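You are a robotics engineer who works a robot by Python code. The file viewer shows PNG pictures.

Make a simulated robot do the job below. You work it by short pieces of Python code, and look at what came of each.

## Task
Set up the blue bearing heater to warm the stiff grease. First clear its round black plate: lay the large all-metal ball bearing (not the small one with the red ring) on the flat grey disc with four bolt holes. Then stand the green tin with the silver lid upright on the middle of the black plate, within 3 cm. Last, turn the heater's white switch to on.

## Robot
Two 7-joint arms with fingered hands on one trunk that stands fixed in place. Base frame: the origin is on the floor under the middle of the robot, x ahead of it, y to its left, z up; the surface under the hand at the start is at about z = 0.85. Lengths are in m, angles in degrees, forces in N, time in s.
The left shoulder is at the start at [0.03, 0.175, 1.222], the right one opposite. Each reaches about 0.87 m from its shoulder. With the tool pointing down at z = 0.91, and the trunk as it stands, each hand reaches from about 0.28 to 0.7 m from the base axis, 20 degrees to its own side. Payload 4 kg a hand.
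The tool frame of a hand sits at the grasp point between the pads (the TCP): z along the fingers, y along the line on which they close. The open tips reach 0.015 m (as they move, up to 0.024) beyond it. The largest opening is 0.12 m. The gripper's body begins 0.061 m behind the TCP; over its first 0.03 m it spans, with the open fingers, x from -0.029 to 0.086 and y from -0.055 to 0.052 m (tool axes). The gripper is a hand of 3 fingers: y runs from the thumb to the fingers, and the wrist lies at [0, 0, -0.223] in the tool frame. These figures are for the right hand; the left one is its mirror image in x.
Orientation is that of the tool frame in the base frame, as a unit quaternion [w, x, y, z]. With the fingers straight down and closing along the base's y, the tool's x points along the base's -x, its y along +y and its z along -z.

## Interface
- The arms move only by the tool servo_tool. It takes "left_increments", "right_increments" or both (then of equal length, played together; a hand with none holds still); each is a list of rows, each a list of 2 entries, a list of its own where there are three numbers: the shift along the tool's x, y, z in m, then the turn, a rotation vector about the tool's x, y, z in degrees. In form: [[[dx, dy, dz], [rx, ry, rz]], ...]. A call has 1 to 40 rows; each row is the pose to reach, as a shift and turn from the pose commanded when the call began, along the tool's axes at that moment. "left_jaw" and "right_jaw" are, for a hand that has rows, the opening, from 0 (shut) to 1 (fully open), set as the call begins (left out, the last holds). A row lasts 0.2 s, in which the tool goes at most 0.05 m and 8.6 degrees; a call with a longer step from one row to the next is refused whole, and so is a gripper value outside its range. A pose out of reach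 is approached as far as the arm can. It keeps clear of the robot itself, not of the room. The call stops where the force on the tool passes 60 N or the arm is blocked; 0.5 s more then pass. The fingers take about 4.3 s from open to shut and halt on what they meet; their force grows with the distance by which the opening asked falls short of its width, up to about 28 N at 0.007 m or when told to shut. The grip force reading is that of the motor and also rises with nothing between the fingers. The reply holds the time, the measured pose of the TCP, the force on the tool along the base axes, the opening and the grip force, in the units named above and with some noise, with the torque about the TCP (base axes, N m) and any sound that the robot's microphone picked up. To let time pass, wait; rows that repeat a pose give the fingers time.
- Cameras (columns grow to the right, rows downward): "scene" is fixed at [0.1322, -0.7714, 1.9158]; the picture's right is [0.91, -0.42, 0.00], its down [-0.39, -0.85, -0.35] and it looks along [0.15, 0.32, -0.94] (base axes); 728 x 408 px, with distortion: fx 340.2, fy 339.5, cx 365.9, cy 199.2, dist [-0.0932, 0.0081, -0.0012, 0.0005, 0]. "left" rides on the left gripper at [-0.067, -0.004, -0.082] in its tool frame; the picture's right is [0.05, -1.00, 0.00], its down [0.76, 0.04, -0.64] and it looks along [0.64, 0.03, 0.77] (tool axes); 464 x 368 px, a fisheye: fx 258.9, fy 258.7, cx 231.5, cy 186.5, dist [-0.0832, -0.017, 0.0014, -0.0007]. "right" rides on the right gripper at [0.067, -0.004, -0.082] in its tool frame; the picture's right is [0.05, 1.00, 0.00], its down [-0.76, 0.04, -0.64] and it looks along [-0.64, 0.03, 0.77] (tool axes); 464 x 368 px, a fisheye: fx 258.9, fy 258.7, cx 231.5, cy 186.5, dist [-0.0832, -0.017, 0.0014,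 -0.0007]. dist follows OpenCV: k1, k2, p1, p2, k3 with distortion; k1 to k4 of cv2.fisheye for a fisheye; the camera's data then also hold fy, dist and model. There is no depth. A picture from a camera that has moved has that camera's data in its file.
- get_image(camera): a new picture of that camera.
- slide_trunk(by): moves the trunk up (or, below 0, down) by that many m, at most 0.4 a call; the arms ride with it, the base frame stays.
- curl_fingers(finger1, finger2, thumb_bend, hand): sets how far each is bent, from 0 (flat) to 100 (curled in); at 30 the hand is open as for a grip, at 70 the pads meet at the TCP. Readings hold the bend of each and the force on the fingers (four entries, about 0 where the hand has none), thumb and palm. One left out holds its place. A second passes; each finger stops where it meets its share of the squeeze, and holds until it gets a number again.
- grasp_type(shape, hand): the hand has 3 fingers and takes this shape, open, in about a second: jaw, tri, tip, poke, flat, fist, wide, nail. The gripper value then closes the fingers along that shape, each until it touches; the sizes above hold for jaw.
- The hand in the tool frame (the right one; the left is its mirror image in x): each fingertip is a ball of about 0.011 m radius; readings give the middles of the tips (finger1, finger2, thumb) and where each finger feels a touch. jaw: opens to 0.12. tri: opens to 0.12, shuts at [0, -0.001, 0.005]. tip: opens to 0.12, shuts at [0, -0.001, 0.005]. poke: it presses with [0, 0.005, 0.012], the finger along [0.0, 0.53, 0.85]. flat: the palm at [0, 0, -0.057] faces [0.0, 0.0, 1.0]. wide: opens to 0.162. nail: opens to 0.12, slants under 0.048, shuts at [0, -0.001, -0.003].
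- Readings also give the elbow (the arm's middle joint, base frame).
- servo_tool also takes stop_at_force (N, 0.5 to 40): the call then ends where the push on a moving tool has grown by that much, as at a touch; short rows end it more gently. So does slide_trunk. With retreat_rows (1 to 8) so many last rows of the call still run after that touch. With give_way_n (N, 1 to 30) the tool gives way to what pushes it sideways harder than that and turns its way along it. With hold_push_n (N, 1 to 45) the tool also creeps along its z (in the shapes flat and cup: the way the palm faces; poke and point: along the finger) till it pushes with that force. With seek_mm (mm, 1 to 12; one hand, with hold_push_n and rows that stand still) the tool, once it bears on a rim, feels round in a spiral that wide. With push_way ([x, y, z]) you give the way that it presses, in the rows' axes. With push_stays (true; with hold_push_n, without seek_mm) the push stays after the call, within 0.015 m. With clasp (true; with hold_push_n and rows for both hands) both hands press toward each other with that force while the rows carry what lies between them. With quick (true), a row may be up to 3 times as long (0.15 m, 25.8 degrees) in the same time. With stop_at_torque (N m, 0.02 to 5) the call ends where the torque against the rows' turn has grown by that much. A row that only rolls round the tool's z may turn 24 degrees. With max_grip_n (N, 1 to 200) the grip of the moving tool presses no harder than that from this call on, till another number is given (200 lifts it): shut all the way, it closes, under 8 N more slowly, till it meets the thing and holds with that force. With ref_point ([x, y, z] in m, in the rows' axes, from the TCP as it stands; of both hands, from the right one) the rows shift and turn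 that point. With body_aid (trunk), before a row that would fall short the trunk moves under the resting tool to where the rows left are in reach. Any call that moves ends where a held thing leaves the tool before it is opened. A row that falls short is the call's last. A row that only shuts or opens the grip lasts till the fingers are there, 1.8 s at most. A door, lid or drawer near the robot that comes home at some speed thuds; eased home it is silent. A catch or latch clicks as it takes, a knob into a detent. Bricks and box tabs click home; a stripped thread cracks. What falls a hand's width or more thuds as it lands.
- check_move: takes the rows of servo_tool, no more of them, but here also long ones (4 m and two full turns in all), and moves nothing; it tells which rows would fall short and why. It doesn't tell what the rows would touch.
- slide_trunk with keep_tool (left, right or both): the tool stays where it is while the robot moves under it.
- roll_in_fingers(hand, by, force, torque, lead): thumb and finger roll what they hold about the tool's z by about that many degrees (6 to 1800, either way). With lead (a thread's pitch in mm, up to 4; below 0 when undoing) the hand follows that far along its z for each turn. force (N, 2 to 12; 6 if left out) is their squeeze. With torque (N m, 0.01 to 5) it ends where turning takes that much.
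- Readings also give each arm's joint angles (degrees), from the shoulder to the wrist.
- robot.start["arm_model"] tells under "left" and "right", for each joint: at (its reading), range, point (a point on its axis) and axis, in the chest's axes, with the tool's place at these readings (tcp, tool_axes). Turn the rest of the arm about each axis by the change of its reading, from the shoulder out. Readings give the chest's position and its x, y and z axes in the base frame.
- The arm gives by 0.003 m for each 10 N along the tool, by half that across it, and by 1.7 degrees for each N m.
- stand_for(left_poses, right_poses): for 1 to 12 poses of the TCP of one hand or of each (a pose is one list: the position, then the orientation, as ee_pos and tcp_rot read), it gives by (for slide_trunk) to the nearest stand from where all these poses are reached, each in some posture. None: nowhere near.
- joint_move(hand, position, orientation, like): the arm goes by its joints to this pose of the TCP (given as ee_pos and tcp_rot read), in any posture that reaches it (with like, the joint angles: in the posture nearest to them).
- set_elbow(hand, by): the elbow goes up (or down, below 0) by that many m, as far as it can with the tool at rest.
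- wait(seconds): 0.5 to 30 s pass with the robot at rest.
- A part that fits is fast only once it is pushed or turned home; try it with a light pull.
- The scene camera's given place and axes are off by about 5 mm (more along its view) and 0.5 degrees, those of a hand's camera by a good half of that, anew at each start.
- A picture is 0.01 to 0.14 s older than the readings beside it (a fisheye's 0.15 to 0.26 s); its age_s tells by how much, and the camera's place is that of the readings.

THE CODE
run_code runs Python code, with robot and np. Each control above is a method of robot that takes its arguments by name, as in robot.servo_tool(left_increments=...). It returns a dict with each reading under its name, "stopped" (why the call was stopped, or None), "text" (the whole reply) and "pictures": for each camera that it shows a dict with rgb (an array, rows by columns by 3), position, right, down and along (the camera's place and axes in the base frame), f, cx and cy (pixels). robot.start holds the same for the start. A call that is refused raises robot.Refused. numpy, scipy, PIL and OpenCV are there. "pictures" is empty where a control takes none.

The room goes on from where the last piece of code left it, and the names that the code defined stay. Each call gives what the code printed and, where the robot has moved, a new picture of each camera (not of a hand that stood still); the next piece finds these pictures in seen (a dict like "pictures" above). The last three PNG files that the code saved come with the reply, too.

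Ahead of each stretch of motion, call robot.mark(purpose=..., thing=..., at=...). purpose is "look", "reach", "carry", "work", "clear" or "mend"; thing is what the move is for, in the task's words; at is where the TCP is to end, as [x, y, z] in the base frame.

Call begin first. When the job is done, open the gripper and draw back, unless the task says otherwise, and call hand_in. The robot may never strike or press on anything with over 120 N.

Request:
begin()

```text
The code runs in /workdir/runs/start0.
time_s: 0.0
left_ee_pos: [0.4449, -0.052, 1.1938]
left_tcp_rot: [0.0, 0.001, 1.0, 0.0]
left_ft_force: [0.8, -1.0, 0.2]
left_torque: [0.0, 0.0, 0.03]
left_grip_width: 0.1201
left_grasp_force: 0.1
left_shape: jaw
left_bend: [30.0, 30.0, 30.0]
left_finger forces: [0.1, 0.0, 0.1, 0.1, 0.1, 0.1]
left_fingertips: [[-0.0153, 0.0707, 0.0053], [0.0154, 0.0714, 0.0049], [-0.0003, -0.0721, 0.0029]]
left_joint angles: [-36.1, 36.2, -3.0, 87.9, -16.0, 68.1, 131.1]
left_elbow: [0.2123, 0.1389, 1.4998]
right_ee_pos: [0.0382, -0.5629, 1.241]
right_tcp_rot: [0.001, 0.0, 1.0, 0.0]
right_ft_force: [-0.8, 0.5, 0.4]
right_torque: [-0.01, 0.02, -0.01]
right_grip_width: 0.1199
right_grasp_force: 0.0
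right_shape: jaw
right_bend: [30.0, 30.0, 30.0]
right_finger forces: [0.0, 0.0, 0.1, 0.0, 0.0, 0.0]
right_fingertips: [[0.0145, 0.0699, 0.0043], [-0.015, 0.0698, 0.0055], [-0.0003, -0.0731, 0.0029]]
right_joint angles: [-8.5, -39.1, -54.2, 102.8, -45.4, 86.4, -136.1]
right_elbow: [-0.1555, -0.3218, 1.4593]
trunk travel left (down, up): [-0.284, 0.256]
chest position: [-0.0003, 0.0003, 1.2219]
chest axes: [[1.0, 0.0, -0.0002], [0.0, 1.0, 0.0], [0.0002, 0.0, 1.0]]
at 0 s; pictures: scene, right, left
```

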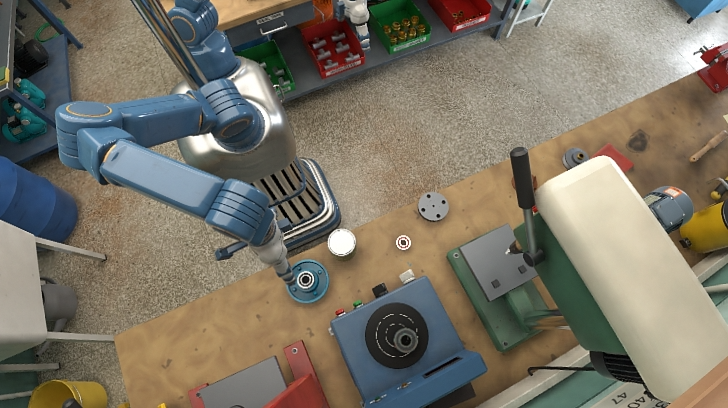

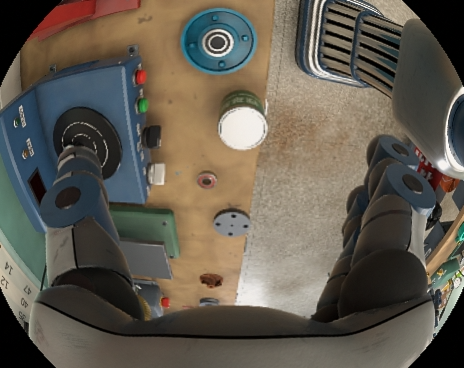

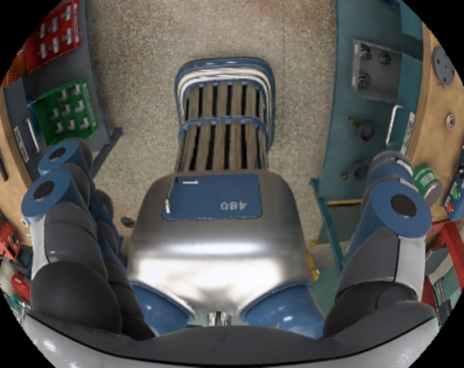

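```python
import cv2, numpy as np
from PIL import Image
from scipy.spatial.transform import Rotation as R
S=robot.start
print(S.keys())
for k,p in S['pictures'].items():
    print(k,{a:b for a,b in p.items() if a!='rgb'})
print(S['arm_model'])
def crop(p,box,s,name):
    im=Image.fromarray(p['rgb']).crop(box); im=im.resize((im.width*s,im.height*s),Image.BICUBIC); im.save(name)
P0=S['pictures']
crop(P0['scene'],(270,170,530,408),5,'a.png')
crop(P0['right'],(0,0,290,300),4,'b.png')
```

```text
dict_keys(['stopped', 'text', 'time_s', 'left_ee_pos', 'left_tcp_rot', 'left_ft_force', 'left_torque', 'left_grip_width', 'left_grasp_force', 'left_shape', 'left_bend', 'left_finger forces', 'left_fingertips', 'left_joint angles', 'left_elbow', 'right_ee_pos', 'right_tcp_rot', 'right_ft_force', 'right_torque', 'right_grip_width', 'right_grasp_force', 'right_shape', 'right_bend', 'right_finger forces', 'right_fingertips', 'right_joint angles', 'right_elbow', 'trunk travel left (down, up)', 'chest position', 'chest axes', 'pictures', 'arm_model'])
scene {'position': array([ 0.1322, -0.7714,  1.9158]), 'right': array([ 0.9095, -0.4157,  0.    ]), 'down': array([-0.3892, -0.8517, -0.3509]), 'along': array([ 0.1459,  0.3192, -0.9364]), 'f': 340.2, 'cx': 365.9, 'cy': 199.2, 'fy': 339.5, 'dist': array([-0.0932,  0.0081, -0.0012,  0.0005,  0.    ]), 'model': 'radial', 'age_s': 0.081}
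right {'position': array([-0.0302, -0.5667,  1.3224]), 'right': array([-0.0538,  0.9985, -0.001 ]), 'down': array([0.7643, 0.0419, 0.6435]), 'along': array([ 0.6426,  0.0338, -0.7654]), 'f': 258.9, 'cx': 231.5, 'cy': 186.5, 'fy': 258.7, 'dist': array([-0.0832, -0.017 ,  0.0014, -0.0007]), 'model': 'fisheye', 'age_s': 0.217}
left {'position': array([ 0.5125, -0.056 ,  1.2767]), 'right': array([-5.300e-02, -9.986e-01, -6.000e-04]), 'down': array([-0.7635,  0.0401,  0.6446]), 'along': array([-0.6437,  0.0346, -0.7645]), 'f': 258.9, 'cx': 231.5, 'cy': 186.5, 'fy': 258.7, 'dist': array([-0.0832, -0.017 ,  0.0014, -0.0007]), 'model': 'fisheye', 'age_s': 0.226}
{'left': {'at': [-36.13, 36.17, -2.99, 87.91, -16.03, 68.11, 131.13], 'range': [[-129.0, 129.0], [-84.0, 118.0], [-147.0, 147.0], [2.0, 147.0], [-164.0, 164.0], [-115.0, 115.0], [-172.0, 172.0]], 'point': [[0.0298, 0.1202, -0.1501], [0.0298, 0.1751, 0.0002], [0.0774, 0.1701, 0.0878], [0.2129, 0.1365, 0.2777], [0.2979, 0.0755, 0.2732], [0.4439, -0.052, 0.1954], [0.4439, -0.052, 0.1254]], 'axis': [[-0.0002, 0.3429, 0.9394], [0.5896, 0.7587, -0.2769], [-0.4765, 0.05, -0.8777], [0.5548, 0.7916, -0.2561], [-0.699, 0.6104, 0.3726], [0.6579, 0.7532, 0.0001], [-0.0003, 0.0001, 1.0]], 'slides': [False, False, False, False, False, False, False], 'tcp': [0.444, -0.052, -0.0272], 'tool_axes': [[-1.0, 0.0001, -0.0003], [0.0001, 1.0, -0.0001], [0.0003, -0.0001, -1.0]]}, 'right': {'at': [-8.47, -39.11, -54.22, 102.79, -45.42, 86.4, -136.08], 'range': [[-129.0, 129.0], [-84.0, 118.0], [-147.0, 147.0], [2.0, 147.0], [-164.0, 164.0], [-115.0, 115.0], [-172.0, 172.0]], 'point': [[0.0298, -0.1201, -0.1501], [0.0298, -0.1749, 0.0002], [-0.0325, -0.2102, 0.0698], [-0.1574, -0.322, 0.2356], [-0.1067, -0.4116, 0.2547], [0.0379, -0.5618, 0.2417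], [0.0379, -0.5618, 0.1717]], 'axis': [[0.0002, 0.3429, -0.9394], [-0.1474, 0.9291, 0.3391], [-0.624, -0.3533, 0.697], [0.5365, 0.4549, 0.7109], [0.6922, -0.719, -0.0623], [0.7204, 0.6936, 0.0], [0.0003, -0.0003, -1.0]], 'slides': [False, False, False, False, False, False, False], 'tcp': [0.0379, -0.5618, 0.0191], 'tool_axes': [[-1.0, 0.0001, -0.0003], [0.0001, 1.0, -0.0003], [0.0003, -0.0003, -1.0]]}}
at 0 s; pictures: a.png, b.png
```

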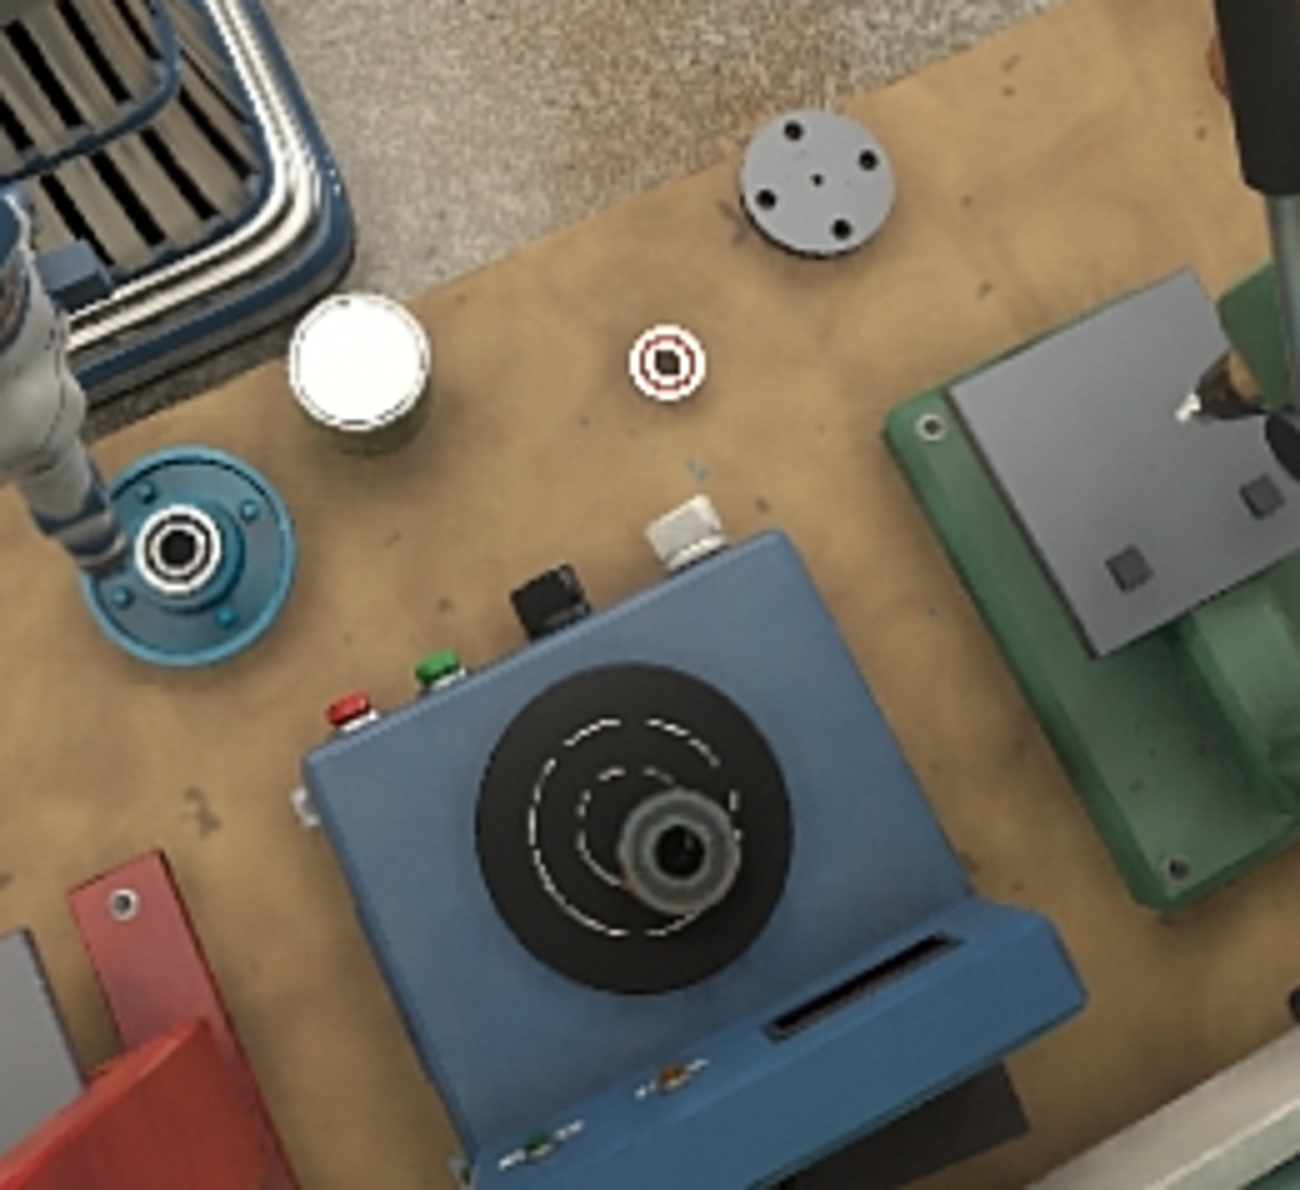

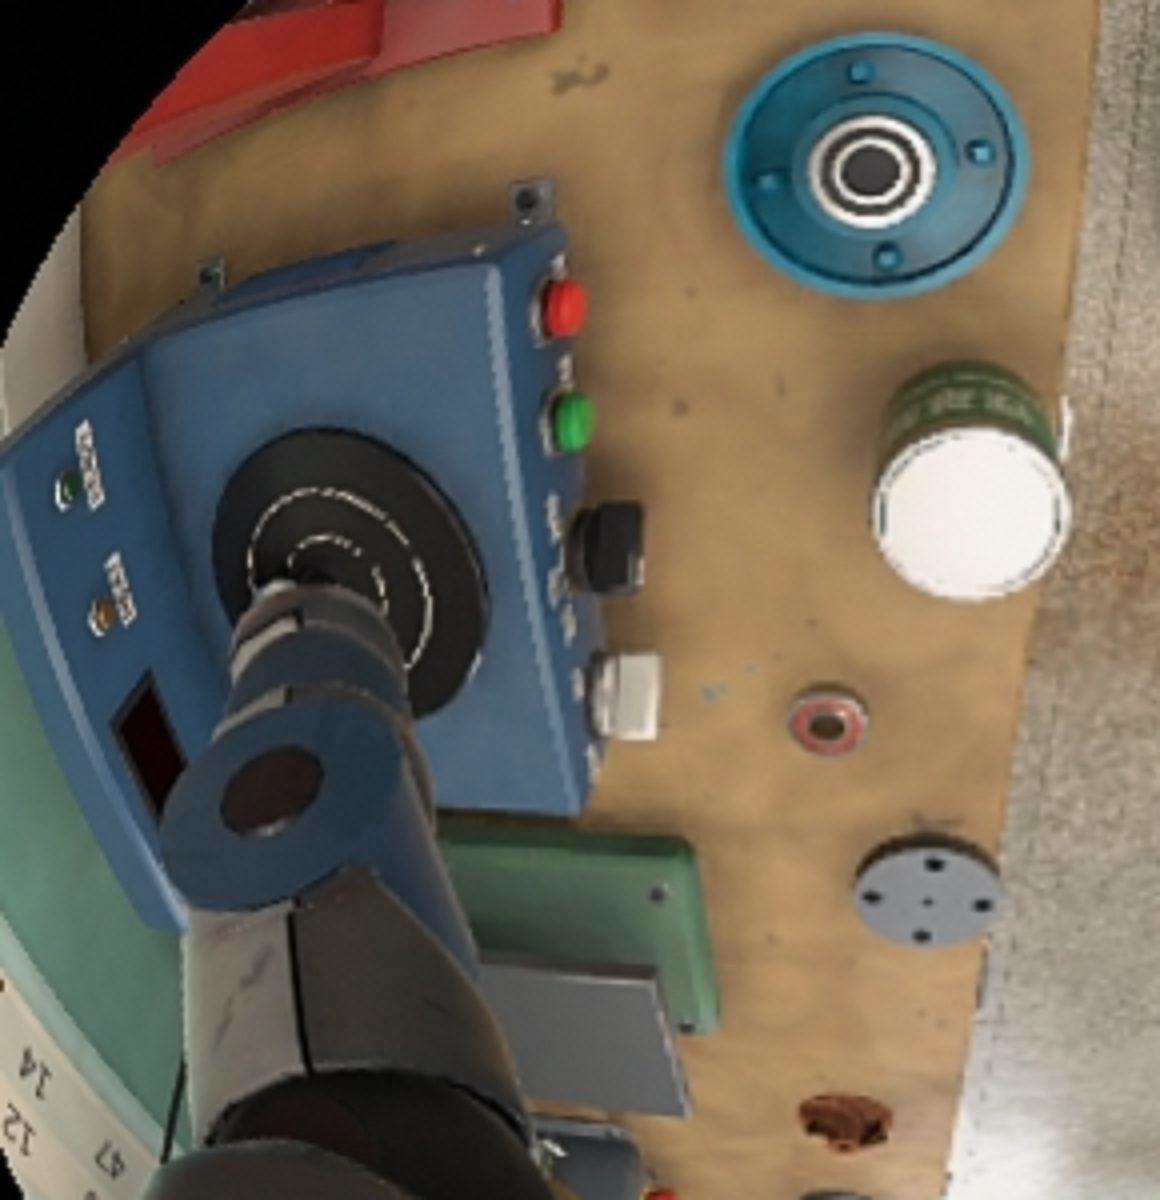

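```python
def K(p): return np.array([[p['f'],0,p['cx']],[0,p['fy'],p['cy']],[0,0,1.]])
def Rc(p): return np.array([p['right'],p['down'],p['along']]).T
def ray(p,u,v):
    pt=np.array([[[u,v]]],float)
    if p['model']=='fisheye': n=cv2.fisheye.undistortPoints(pt,K(p),np.array(p['dist'],float))[0,0]
    else: n=cv2.undistortPoints(pt,K(p),np.array(p['dist'],float))[0,0]
    d=Rc(p)@np.array([n[0],n[1],1]); return np.array(p['position']),d/np.linalg.norm(d)
def onz(p,u,v,z):
    o,d=ray(p,u,v); return o+d*(z-o[2])/d[2]
def proj(p,X):
    X=np.atleast_2d(np.array(X,float)); c=(X-p['position'])@Rc(p)
    if p['model']=='fisheye':
        r=np.hypot(c[:,0],c[:,1]); th=np.arctan2(r,c[:,2]); k=p['dist']
        td=th*(1+k[0]*th**2+k[1]*th**4+k[2]*th**6+k[3]*th**8)
        return np.stack([p['cx']+p['f']*td*c[:,0]/r,p['cy']+p['fy']*td*c[:,1]/r],1)
    return cv2.projectPoints(c,np.zeros(3),np.zeros(3),K(p),np.array(p['dist'],float))[0][:,0]
def tri(*obs):
    A=np.zeros((3,3));b=np.zeros(3);rs=[ray(*o) for o in obs]
    for o,d in rs:
        M=np.eye(3)-np.outer(d,d);A+=M;b+=M@o
    X=np.linalg.solve(A,b)
    return X.round(4),[round(float(np.linalg.norm(np.cross(X-o,d))),4) for o,d in rs]
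sc=lambda x,y:(P0['scene'],270+(x+.5)/5-.5,170+(y+.5)/5-.5)
rc=lambda x,y:(P0['right'],(x+.5)/4-.5,(y+.5)/4-.5)
for n,a,b in [('disc',(817,180),(927,902)),('small',(667,362),(827,722)),('tin',(359,361),(970,513)),('blue',(178,548),(871,171)),('red',(349,709),(565,307)),('green',(437,666),(573,420)),('plate',(634,827),(340,585)),('bolt',(931,427),(659,892)),('whiteTopR',(703,497),(660,738)),('whiteTopL',(648,527),(660,654)),('mark',(697,467),(712,691)),('spot',(445,605),(681,407)),('cornerR',(778,535),(578,808)),('cornerL',(308,765),(495,266)),('amber',(672,1075),(102,612)),('greenlamp',(538,1143),(70,485))]:
    print(n,tri(sc(*a),rc(*b)))
acc=[robot.get_image(camera='scene') for i in range(8)]
print(acc[0].keys())
```

```text
disc (array([ 0.4823, -0.5339,  0.8734]), [0.0065, 0.0065])
small (array([ 0.3395, -0.5993,  0.8672]), [0.0057, 0.0057])
tin (array([ 0.1618, -0.536 ,  0.9468]), [0.0039, 0.0039])
blue (array([ 0.0228, -0.585 ,  0.9166]), [0.0016, 0.0016])
red (array([ 0.0777, -0.7095,  0.9236]), [0.0021, 0.0021])
green (array([ 0.1317, -0.7092,  0.9231]), [0.0031, 0.0031])
plate (array([ 0.1928, -0.8309,  0.958 ]), [0.0024, 0.0024])
bolt (array([ 0.4616, -0.7077,  0.8954]), [0.0056, 0.0056])
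whiteTopR (array([ 0.3133, -0.6863,  0.9169]), [0.003, 0.003])
whiteTopL (array([ 0.2793, -0.6872,  0.8903]), [0.0043, 0.0043])
mark (array([ 0.3271, -0.6659,  0.8594]), [0.0063, 0.0063])
spot (array([ 0.1511, -0.6745,  0.8611]), [0.0031, 0.0031])
cornerR (array([ 0.3352, -0.7268,  0.951 ]), [0.0037, 0.0037])
cornerL (array([ 0.0483, -0.7286,  0.9533]), [0.001, 0.001])
amber (array([ 0.1536, -0.9356,  1.0347]), [0.0034, 0.0034])
greenlamp (array([ 0.0844, -0.9354,  1.0341]), [0.0023, 0.0023])
dict_keys(['stopped', 'text', 'taken', 'pictures'])
at 0 s; pictures: none, as the robot has not moved
```

```python
def avg(cam,n=8):
    ps=[robot.get_image(camera=cam)['pictures'][cam] for i in range(n)]
    p=dict(ps[-1]); p['rgb']=np.mean([q['rgb'].astype(float) for q in ps],0).round().astype(np.uint8)
    for k in ['position','right','down','along']: p[k]=np.mean([q[k] for q in ps],0)
    return p
A0={c:avg(c) for c in ['scene','right','left']}
def crop(p,box,s,name,g=1.0):
    a=(255*(p['rgb']/255.)**g).astype(np.uint8)
    im=Image.fromarray(a).crop(box); im=im.resize((im.width*s,im.height*s),Image.LANCZOS); im.save(name)
crop(A0['scene'],(355,260,445,375),10,'a.png',0.7)
crop(A0['scene'],(0,0,728,408),2,'b.png')
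crop(A0['right'],(110,50,200,210),7,'c.png',0.8)
```

```text
at 0 s; pictures: a.png, b.png, c.png
```

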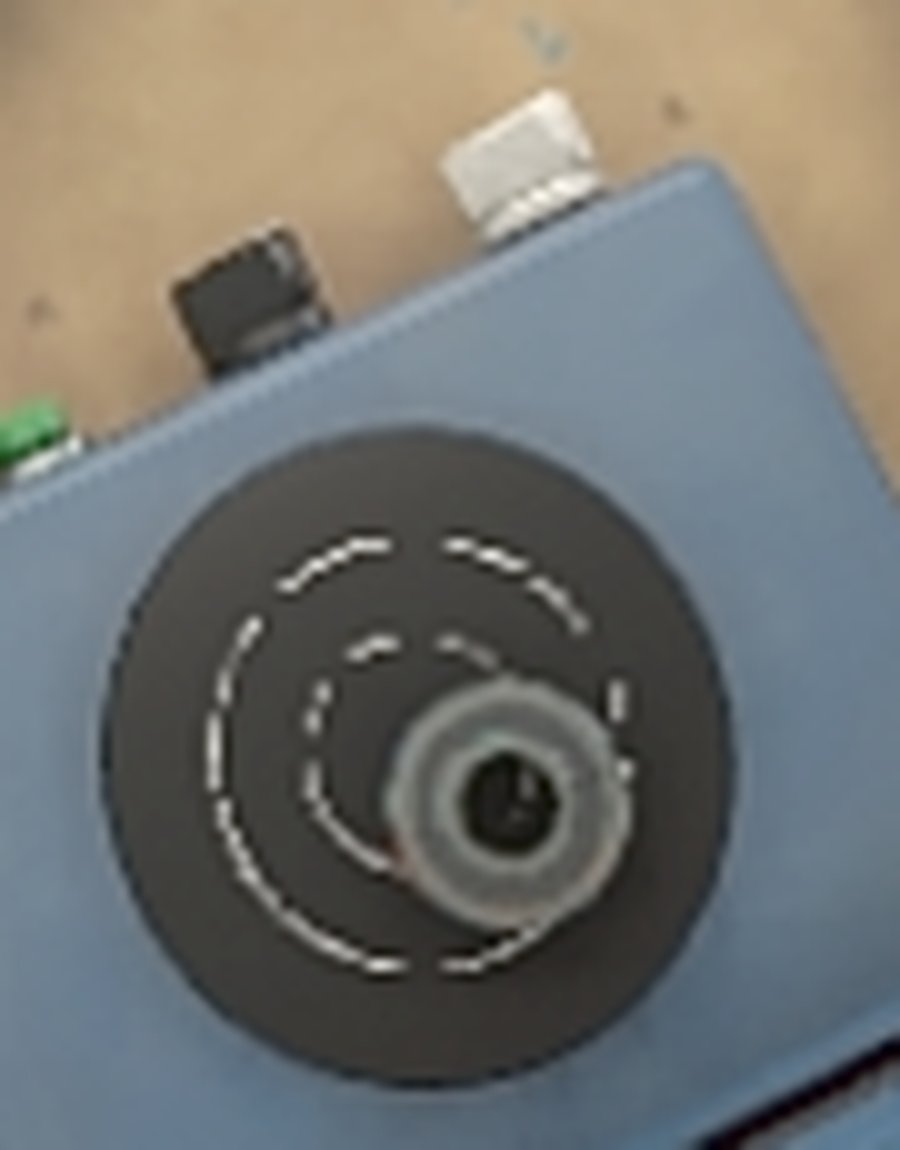

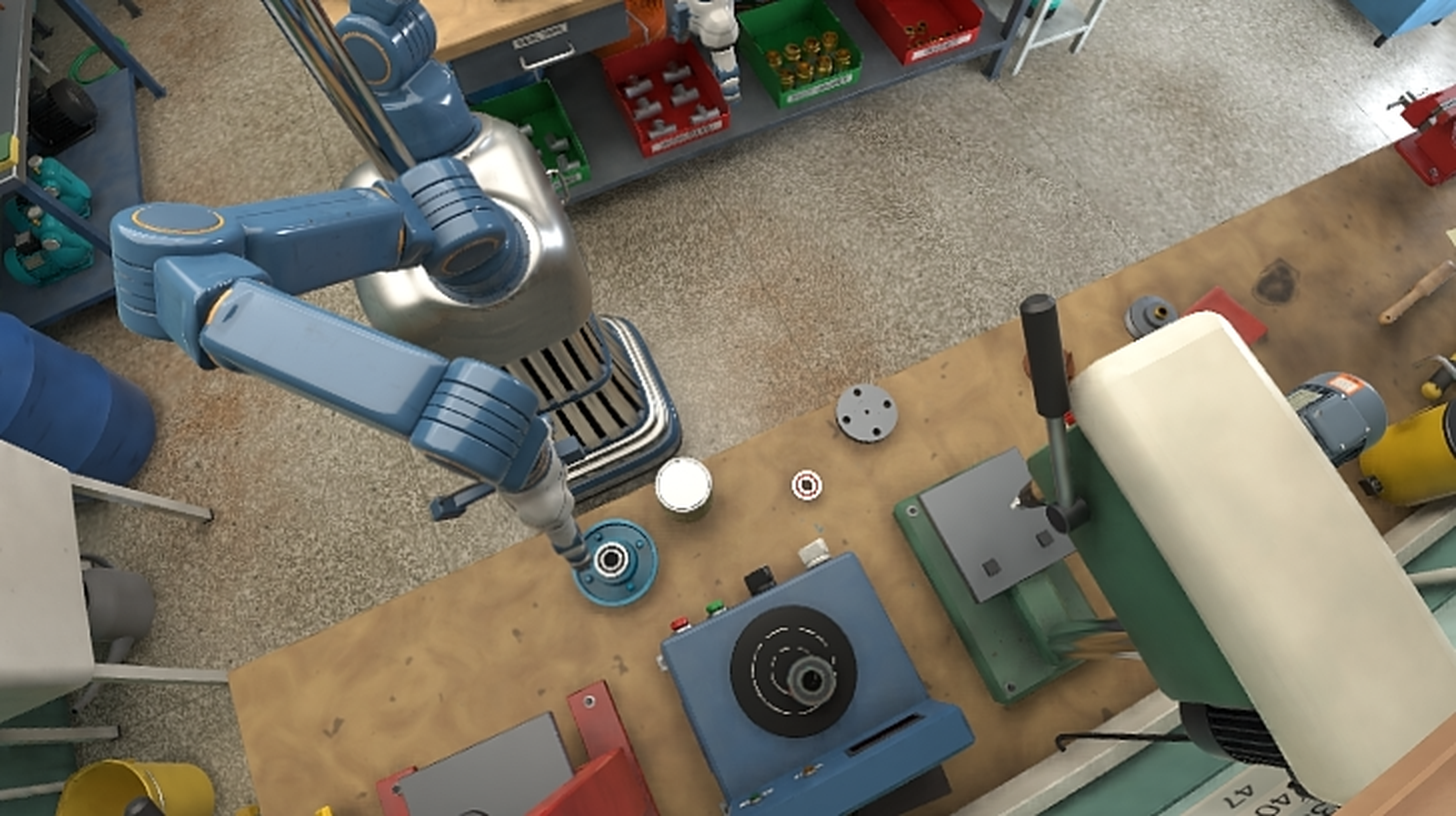

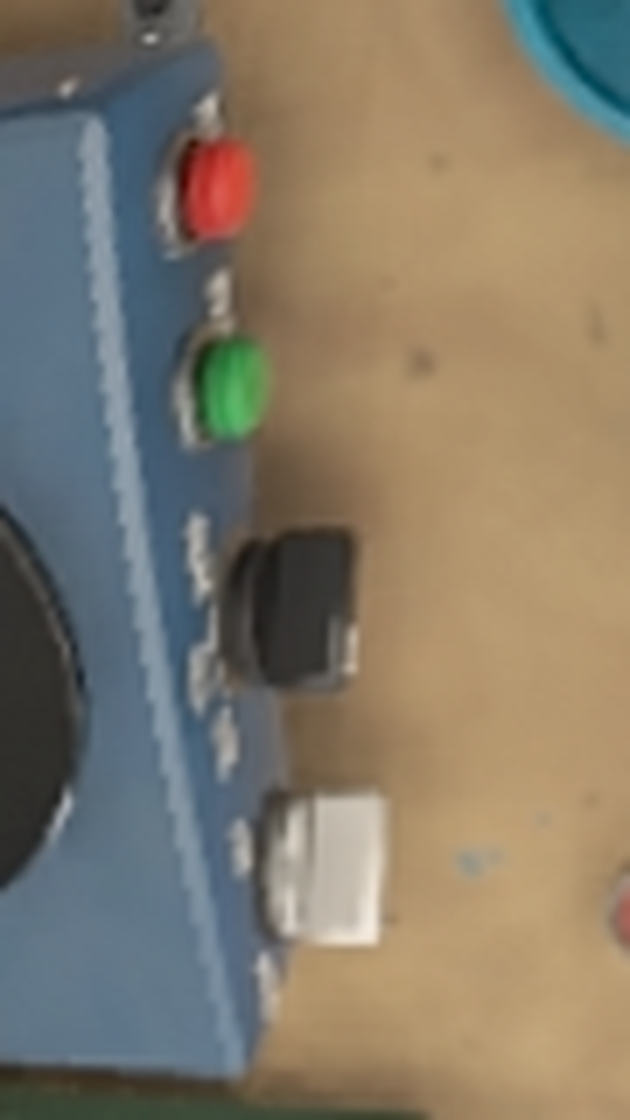

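```python
s10=lambda x,y:(A0['scene'],355+(x+.5)/10-.5,260+(y+.5)/10-.5)
def circ(P):
    P=np.array(P)[:,:2];A=np.c_[2*P,np.ones(len(P))];b=(P**2).sum(1);s=np.linalg.lstsq(A,b,rcond=None)[0]
    return s[:2].round(4),round(2*np.sqrt(s[2]+s[0]**2+s[1]**2),4)
print('bearing',circ([onz(*s10(*q),0.978) for q in [(385,805),(633,805),(510,678),(510,931)]]))
print('bore',circ([onz(*s10(*q),0.978) for q in [(461,805),(559,805),(510,752),(510,857)]]))
print('plate',circ([onz(*s10(*q),0.96) for q in [(100,755),(737,760),(415,424),(425,1092)]]))
print('tin',circ([onz(*sc(*q),0.945) for q in [(288,361),(431,361),(359,292),(359,431)]]))
print('disc',circ([onz(*sc(*q),0.868) for q in [(741,182),(894,182),(817,109),(817,254)]]))
for z in [1.2,1.3,1.4,1.5]: print(z,'handle',onz(A0['scene'],519,152,z).round(3),'hub',onz(A0['scene'],532,258,z).round(3),'red',onz(A0['scene'],310,375,z).round(3))
def q2R(q): return R.from_quat([q[1],q[2],q[3],q[0]])
def R2q(r): q=r.as_quat(); return [q[3],q[0],q[1],q[2]]
def ori(az,tilt):
    # tool x azimuth az; tilt>0: fingers lean toward tool x's azimuth (camera on top), <0 camera below
    return R.from_euler('z',az,degrees=True)*R.from_euler('y',-tilt,degrees=True)*R.from_matrix(np.diag([1.,-1,-1]))
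last=robot.start
def cur(): return np.array(last['right_ee_pos']),q2R(last['right_tcp_rot'])
from scipy.interpolate import CubicSpline, PchipInterpolator
from scipy.spatial.transform import Slerp
def path(wps,v=0.035,w=7.0,start=None,ease=True):
    p0,r0=start or cur()
    Ps=np.array([p0]+[np.array(a,float) for a,b in wps]);Rs=[r0]+[b for a,b in wps]
    d=[max(np.linalg.norm(Ps[i+1]-Ps[i])/v,np.degrees((Rs[i].inv()*Rs[i+1]).magnitude())/w,1e-3) for i in range(len(wps))]
    t=np.r_[0,np.cumsum(d)];f=PchipInterpolator(t,Ps);sl=Slerp(t,R.concatenate(Rs))
    n=int(np.ceil(t[-1]))+(2 if ease else 0)
    while True:
        ws=np.ones(n)
        if ease and n>=4: ws[0]=ws[-1]=0.33;ws[1]=ws[-2]=0.72
        ts=np.clip(np.cumsum(ws)/ws.sum()*t[-1],0,t[-1])
        out=[(f(x),sl(x)) for x in ts];al=[(p0,r0)]+out
        if all(np.linalg.norm(al[i+1][0]-al[i][0])<0.049 and np.degrees((al[i][1].inv()*al[i+1][1]).magnitude())<8.4 for i in range(n)): return out
        n+=1
def rows(ps,start=None):
    p0,r0=start or cur()
    return [[r0.inv().apply(p-p0).tolist(),(r0.inv()*r).as_rotvec(degrees=True).tolist()] for p,r in ps]
def show(r):
    print({k.replace('right_',''):r[k] for k in r if k.startswith('right_') or k in('stopped','time_s','chest position') or 'sound' in k})
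def go(wps,v=0.035,w=7.0,ease=True,**kw):
    global last
    last=robot.servo_tool(right_increments=rows(path(wps,v,w,ease=ease)),**kw);show(last);return last
print(ori(180,0).as_matrix().round(2),ori(105,-19).as_matrix().round(2))
for t in [16,18,20,22,25]:
    o=ori(105,-t)
    ps=path([((0.19,-0.79,1.07),o),((0.21,-0.856,1.01),o),((0.21,-0.856,0.985),o)])
    print(t,len(ps),robot.check_move(right_increments=rows(ps))['text'])
```

```text
bearing (array([ 0.2093, -0.8491]), np.float64(0.0636))
bore (array([ 0.2094, -0.8494]), np.float64(0.0257))
plate (array([ 0.195 , -0.8285]), np.float64(0.1695))
tin (array([ 0.1635, -0.5316]), np.float64(0.0834))
disc (array([ 0.4863, -0.5265]), np.float64(0.1011))
1.2 handle [ 0.632 -0.57   1.2  ] hub [ 0.514 -0.801  1.2  ] red [-0.006 -0.813  1.2  ]
1.3 handle [ 0.562 -0.599  1.3  ] hub [ 0.46  -0.797  1.3  ] red [ 0.014 -0.807  1.3  ]
1.4 handle [ 0.492 -0.627  1.4  ] hub [ 0.407 -0.792  1.4  ] red [ 0.033 -0.801  1.4  ]
1.5 handle [ 0.422 -0.655  1.5  ] hub [ 0.354 -0.788  1.5  ] red [ 0.052 -0.796  1.5  ]
[[-1.  0.  0.]
 [ 0.  1.  0.]
 [ 0.  0. -1.]] [[-0.24  0.97  0.08]
 [ 0.91  0.26 -0.31]
 [-0.33  0.   -0.95]]
16 17 every row is in reach
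right fingertips at the last pose, as now bent (base frame): [[0.274, -0.824, 0.976], [0.281, -0.852, 0.984], [0.14, -0.875, 0.982]]
18 17 every row is in reach
right fingertips at the last pose, as now bent (base frame): [[0.274, -0.825, 0.976], [0.281, -0.852, 0.985], [0.14, -0.875, 0.982]]
20 17 every row is in reach
right fingertips at the last pose, as now bent (base frame): [[0.274, -0.825, 0.975], [0.281, -0.852, 0.985], [0.14, -0.875, 0.982]]
22 17 every row is in reach
right fingertips at the last pose, as now bent (base frame): [[0.274, -0.825, 0.975], [0.281, -0.852, 0.986], [0.14, -0.875, 0.982]]
25 17 every row is in reach
right fingertips at the last pose, as now bent (base frame): [[0.274, -0.826, 0.974], [0.281, -0.852, 0.987], [0.14, -0.875, 0.982]]
at 0 s; pictures: scene
```

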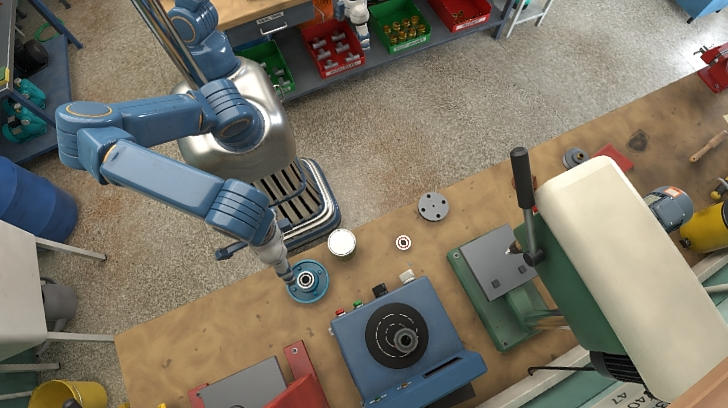

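```python
for t in [8,10,12,14,15]:
    o=ori(105,-t)
    ps=path([((0.19,-0.79,1.07),o),((0.208,-0.853,1.01),o),((0.208,-0.853,0.985),o)])
    print(t,len(ps),robot.check_move(right_increments=rows(ps))['text'])
AM=S['arm_model']['right']
def fk(q,chest=np.array([0,0,1.222])):
    Rm=R.identity();t=np.zeros(3);pts=[]
    for i in range(7):
        p=np.array(AM['point'][i]);a=np.array(AM['axis'][i])
        pts.append(Rm.apply(p)+t+chest)
        r=R.from_rotvec(a/np.linalg.norm(a)*np.radians(q[i]-AM['at'][i]))
        t=t+Rm.apply(p-r.apply(p));Rm=Rm*r
    return Rm.apply(AM['tcp'])+t+chest,Rm*R.from_matrix(np.array(AM['tool_axes']).T),np.array(pts)
for j4 in [2,10,20,30,40,50]:
    q=list(AM['at']);q[3]=j4;_,_,pt=fk(q);print(j4,np.linalg.norm(pt[5]-pt[1]))
crop(A0['left'],(384,20,464,280),5,'a.png',0.8)
```

```text
8 17 right hand would fall short: row 14, 15, 16, 17 (row 14: the arm is stretched; short by 0.007 m and 0.0 degrees; no clear posture reaches the last pose from here; it does with the tool turned by [-29.0, -8.0, 0.0] degrees about the base axes; with body_aid the robot looks for a place from which the rows are in reach)
right fingertips at the last pose, as now bent (base frame): [[0.271, -0.82, 0.978], [0.279, -0.849, 0.982], [0.138, -0.871, 0.982]]
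10 17 right hand would fall short: row 15, 16, 17 (row 15: the arm is stretched; short by 0.028 m and 0.0 degrees; no clear posture reaches the last pose from here; it does with the tool turned by [-15.0, -26.0, 4.0] degrees about the base axes; with body_aid the robot looks for a place from which the rows are in reach)
right fingertips at the last pose, as now bent (base frame): [[0.271, -0.821, 0.977], [0.279, -0.849, 0.983], [0.138, -0.871, 0.982]]
12 17 right hand would fall short: row 15, 16, 17 (row 15: the arm is stretched; short by 0.015 m and 0.0 degrees; no clear posture reaches the last pose from here; it does with the tool turned by [-15.0, -26.0, 4.0] degrees about the base axes; with body_aid the robot looks for a place from which the rows are in reach)
right fingertips at the last pose, as now bent (base frame): [[0.272, -0.821, 0.977], [0.279, -0.849, 0.983], [0.138, -0.871, 0.982]]
14 17 every row is in reach
right fingertips at the last pose, as now bent (base frame): [[0.272, -0.821, 0.976], [0.279, -0.849, 0.984], [0.138, -0.871, 0.982]]
15 17 every row is in reach
right fingertips at the last pose, as now bent (base frame): [[0.272, -0.821, 0.976], [0.279, -0.849, 0.984], [0.138, -0.871, 0.982]]
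2 0.6412407734485449
10 0.6439316171478335
20 0.6428903623461134
30 0.6369640536342454
40 0.6261980127104431
50 0.6106745949889749
at 0 s; pictures: scene, a.png
```

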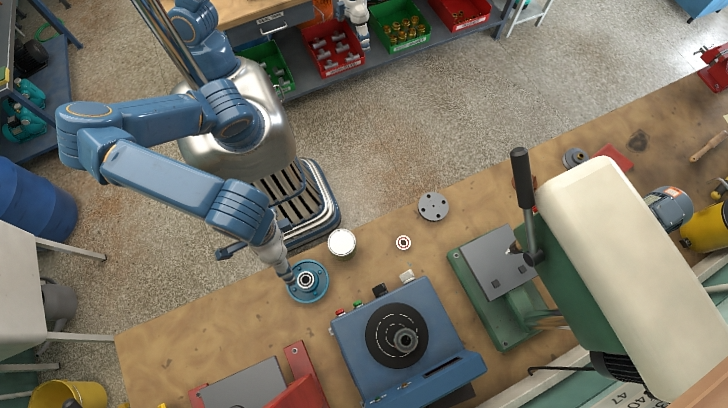

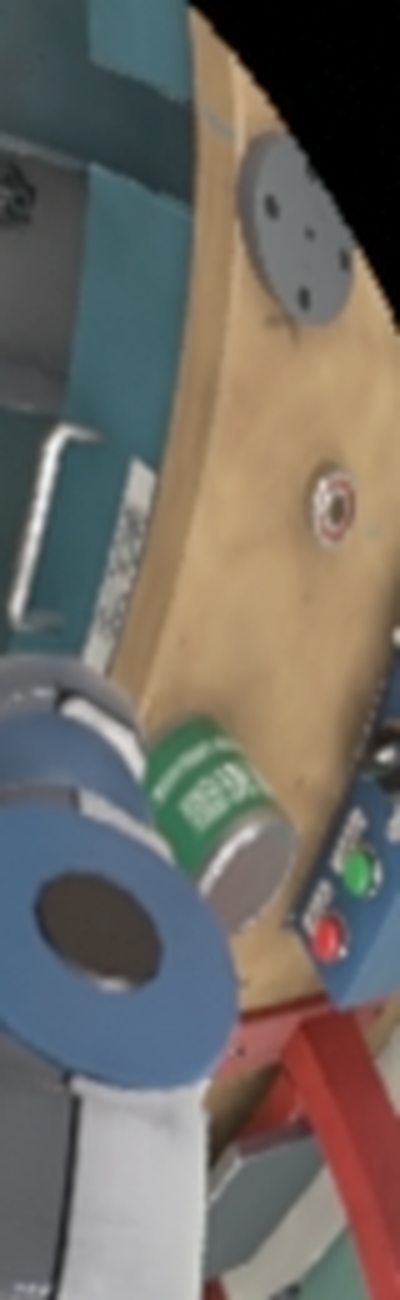

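```python
oB=ori(105,-18)
robot.mark(purpose='reach',thing='large all-metal ball bearing',at=[0.208,-0.853,0.985])
go([((0.188,-0.785,1.075),oB)],right_jaw=0.8)
A1={c:avg(c,6) for c in ['scene','right']}
crop(A1['right'],(0,0,464,368),3,'a.png',0.8)
crop(A1['scene'],(300,220,500,408),5,'b.png',0.8)
```

```text
{'stopped': None, 'time_s': 3.1, 'ee_pos': [0.1877, -0.7849, 1.0764], 'tcp_rot': [0.123, 0.603, 0.782, -0.098], 'ft_force': [-0.8, 0.1, -0.7], 'torque': [0.0, -0.02, -0.01], 'grip_width': 0.0974, 'grasp_force': 0.2, 'shape': 'jaw', 'bend': [38.0, 38.0, 37.0], 'finger forces': [0.0, 0.0, 0.0, 0.0, 0.1, 0.1], 'fingertips': [[0.0153, 0.0575, 0.0045], [-0.0152, 0.059, 0.0053], [-0.0011, -0.0605, 0.0038]], 'joint angles': [-73.7, -42.1, -119.2, 70.0, -58.8, 55.8, -59.1], 'elbow': [-0.0046, -0.4756, 1.3638], 'chest position': [-0.0002, 0.0004, 1.2219]}
at 3 s; pictures: scene, right, a.png, b.png
```

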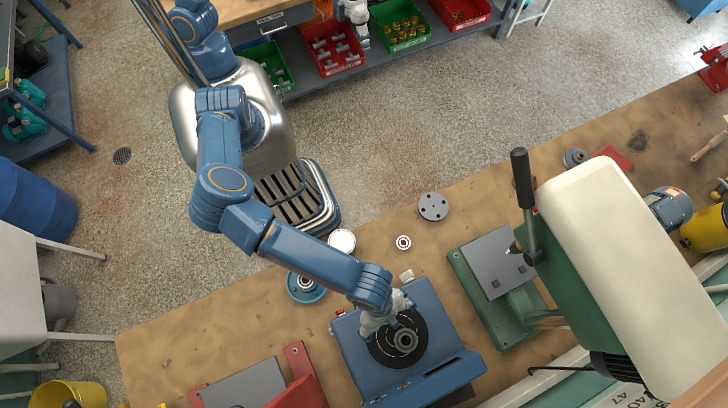

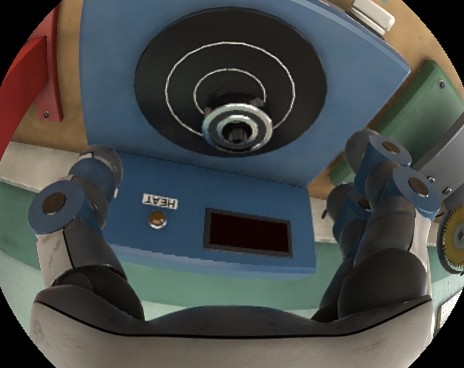

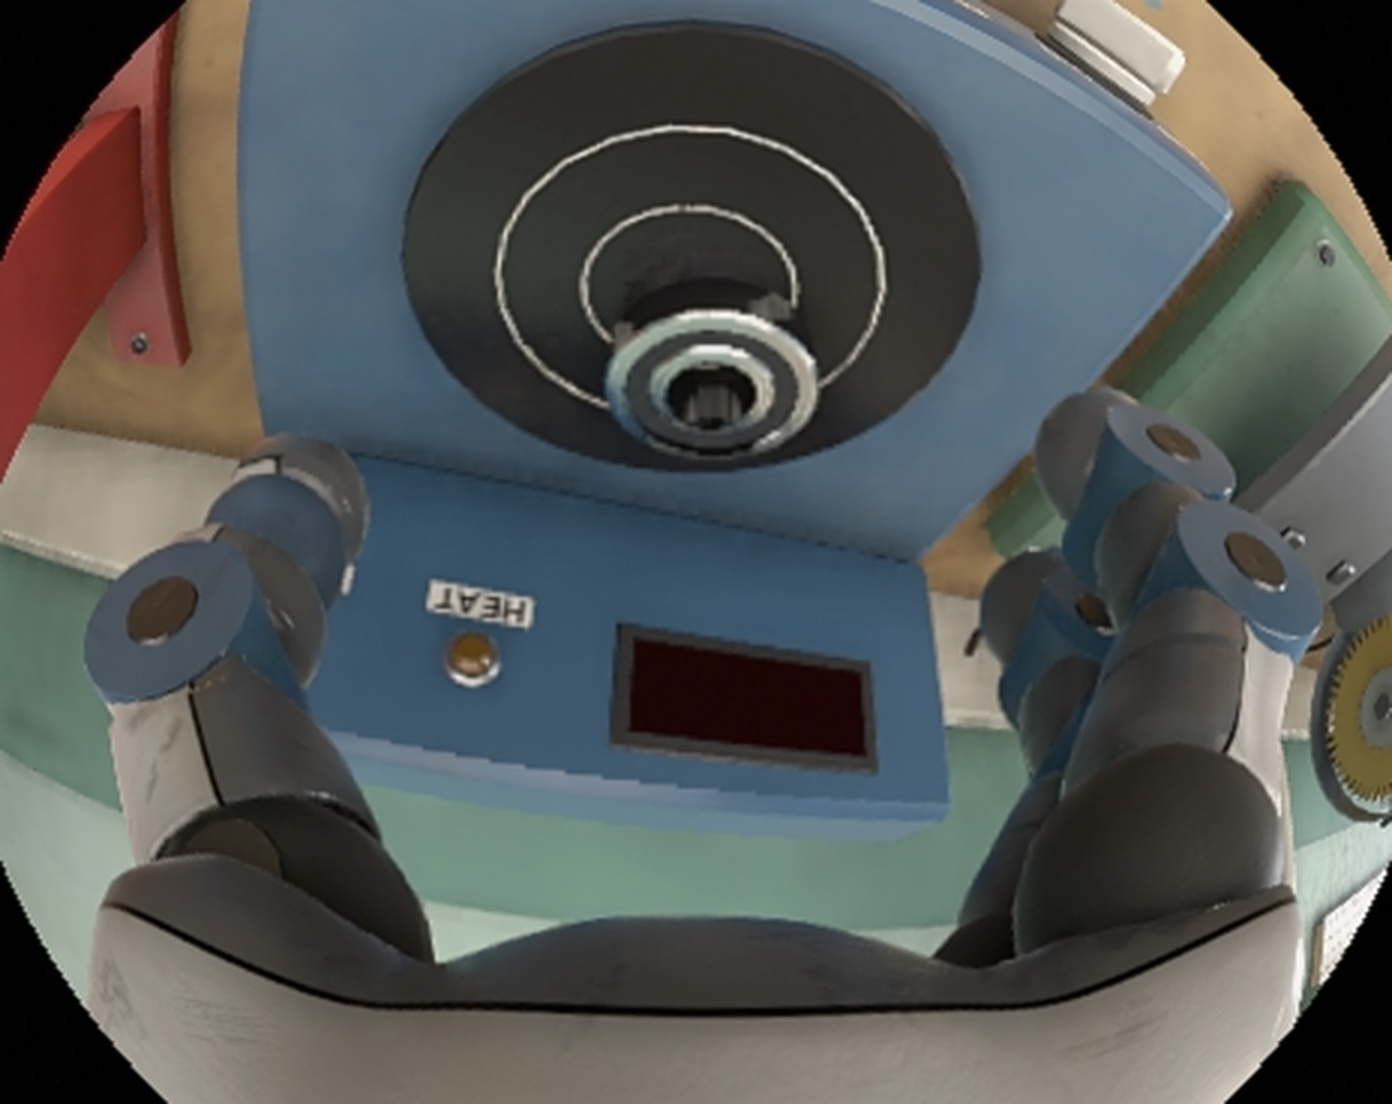

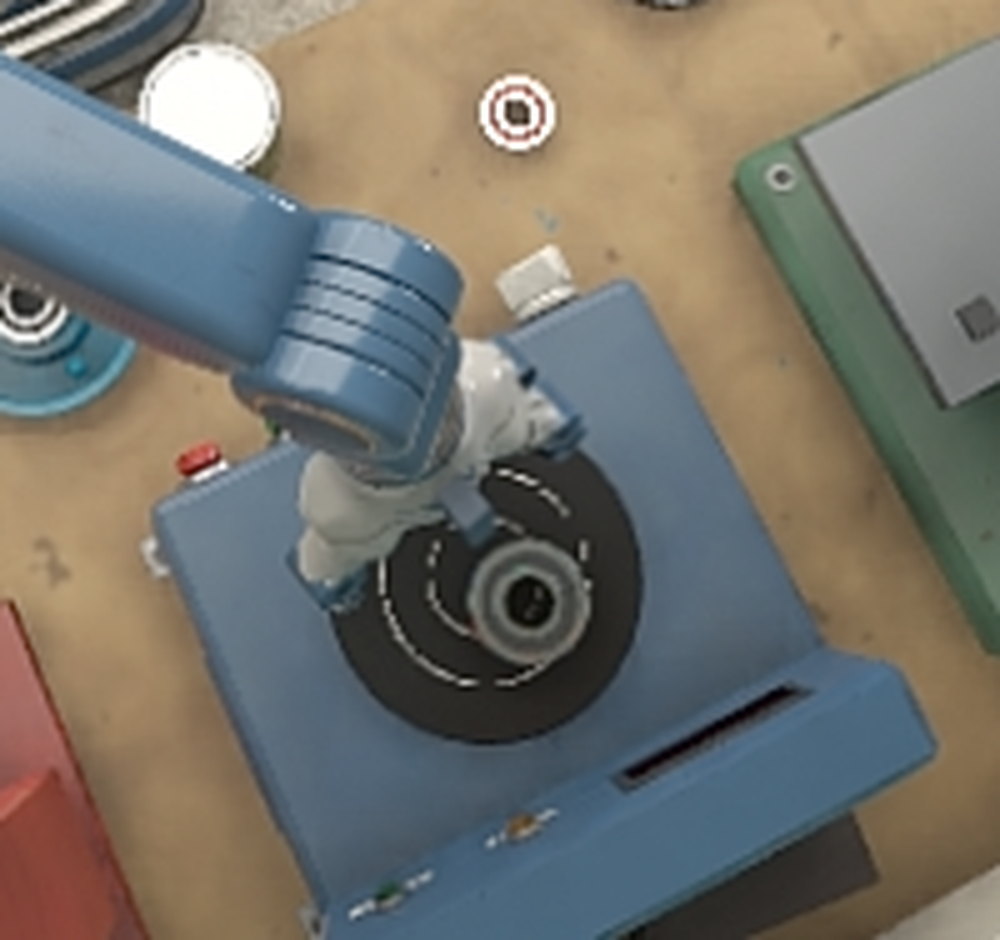

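```python
crop(A1['right'],(185,75,290,165),12,'a.png',0.5)
crop(A0['right'],(0,90,130,215),9,'b.png',0.7)
crop(A0['right'],(190,80,280,245),7,'c.png',1.0)
```

```text
at 3 s; pictures: a.png, b.png, c.png
```

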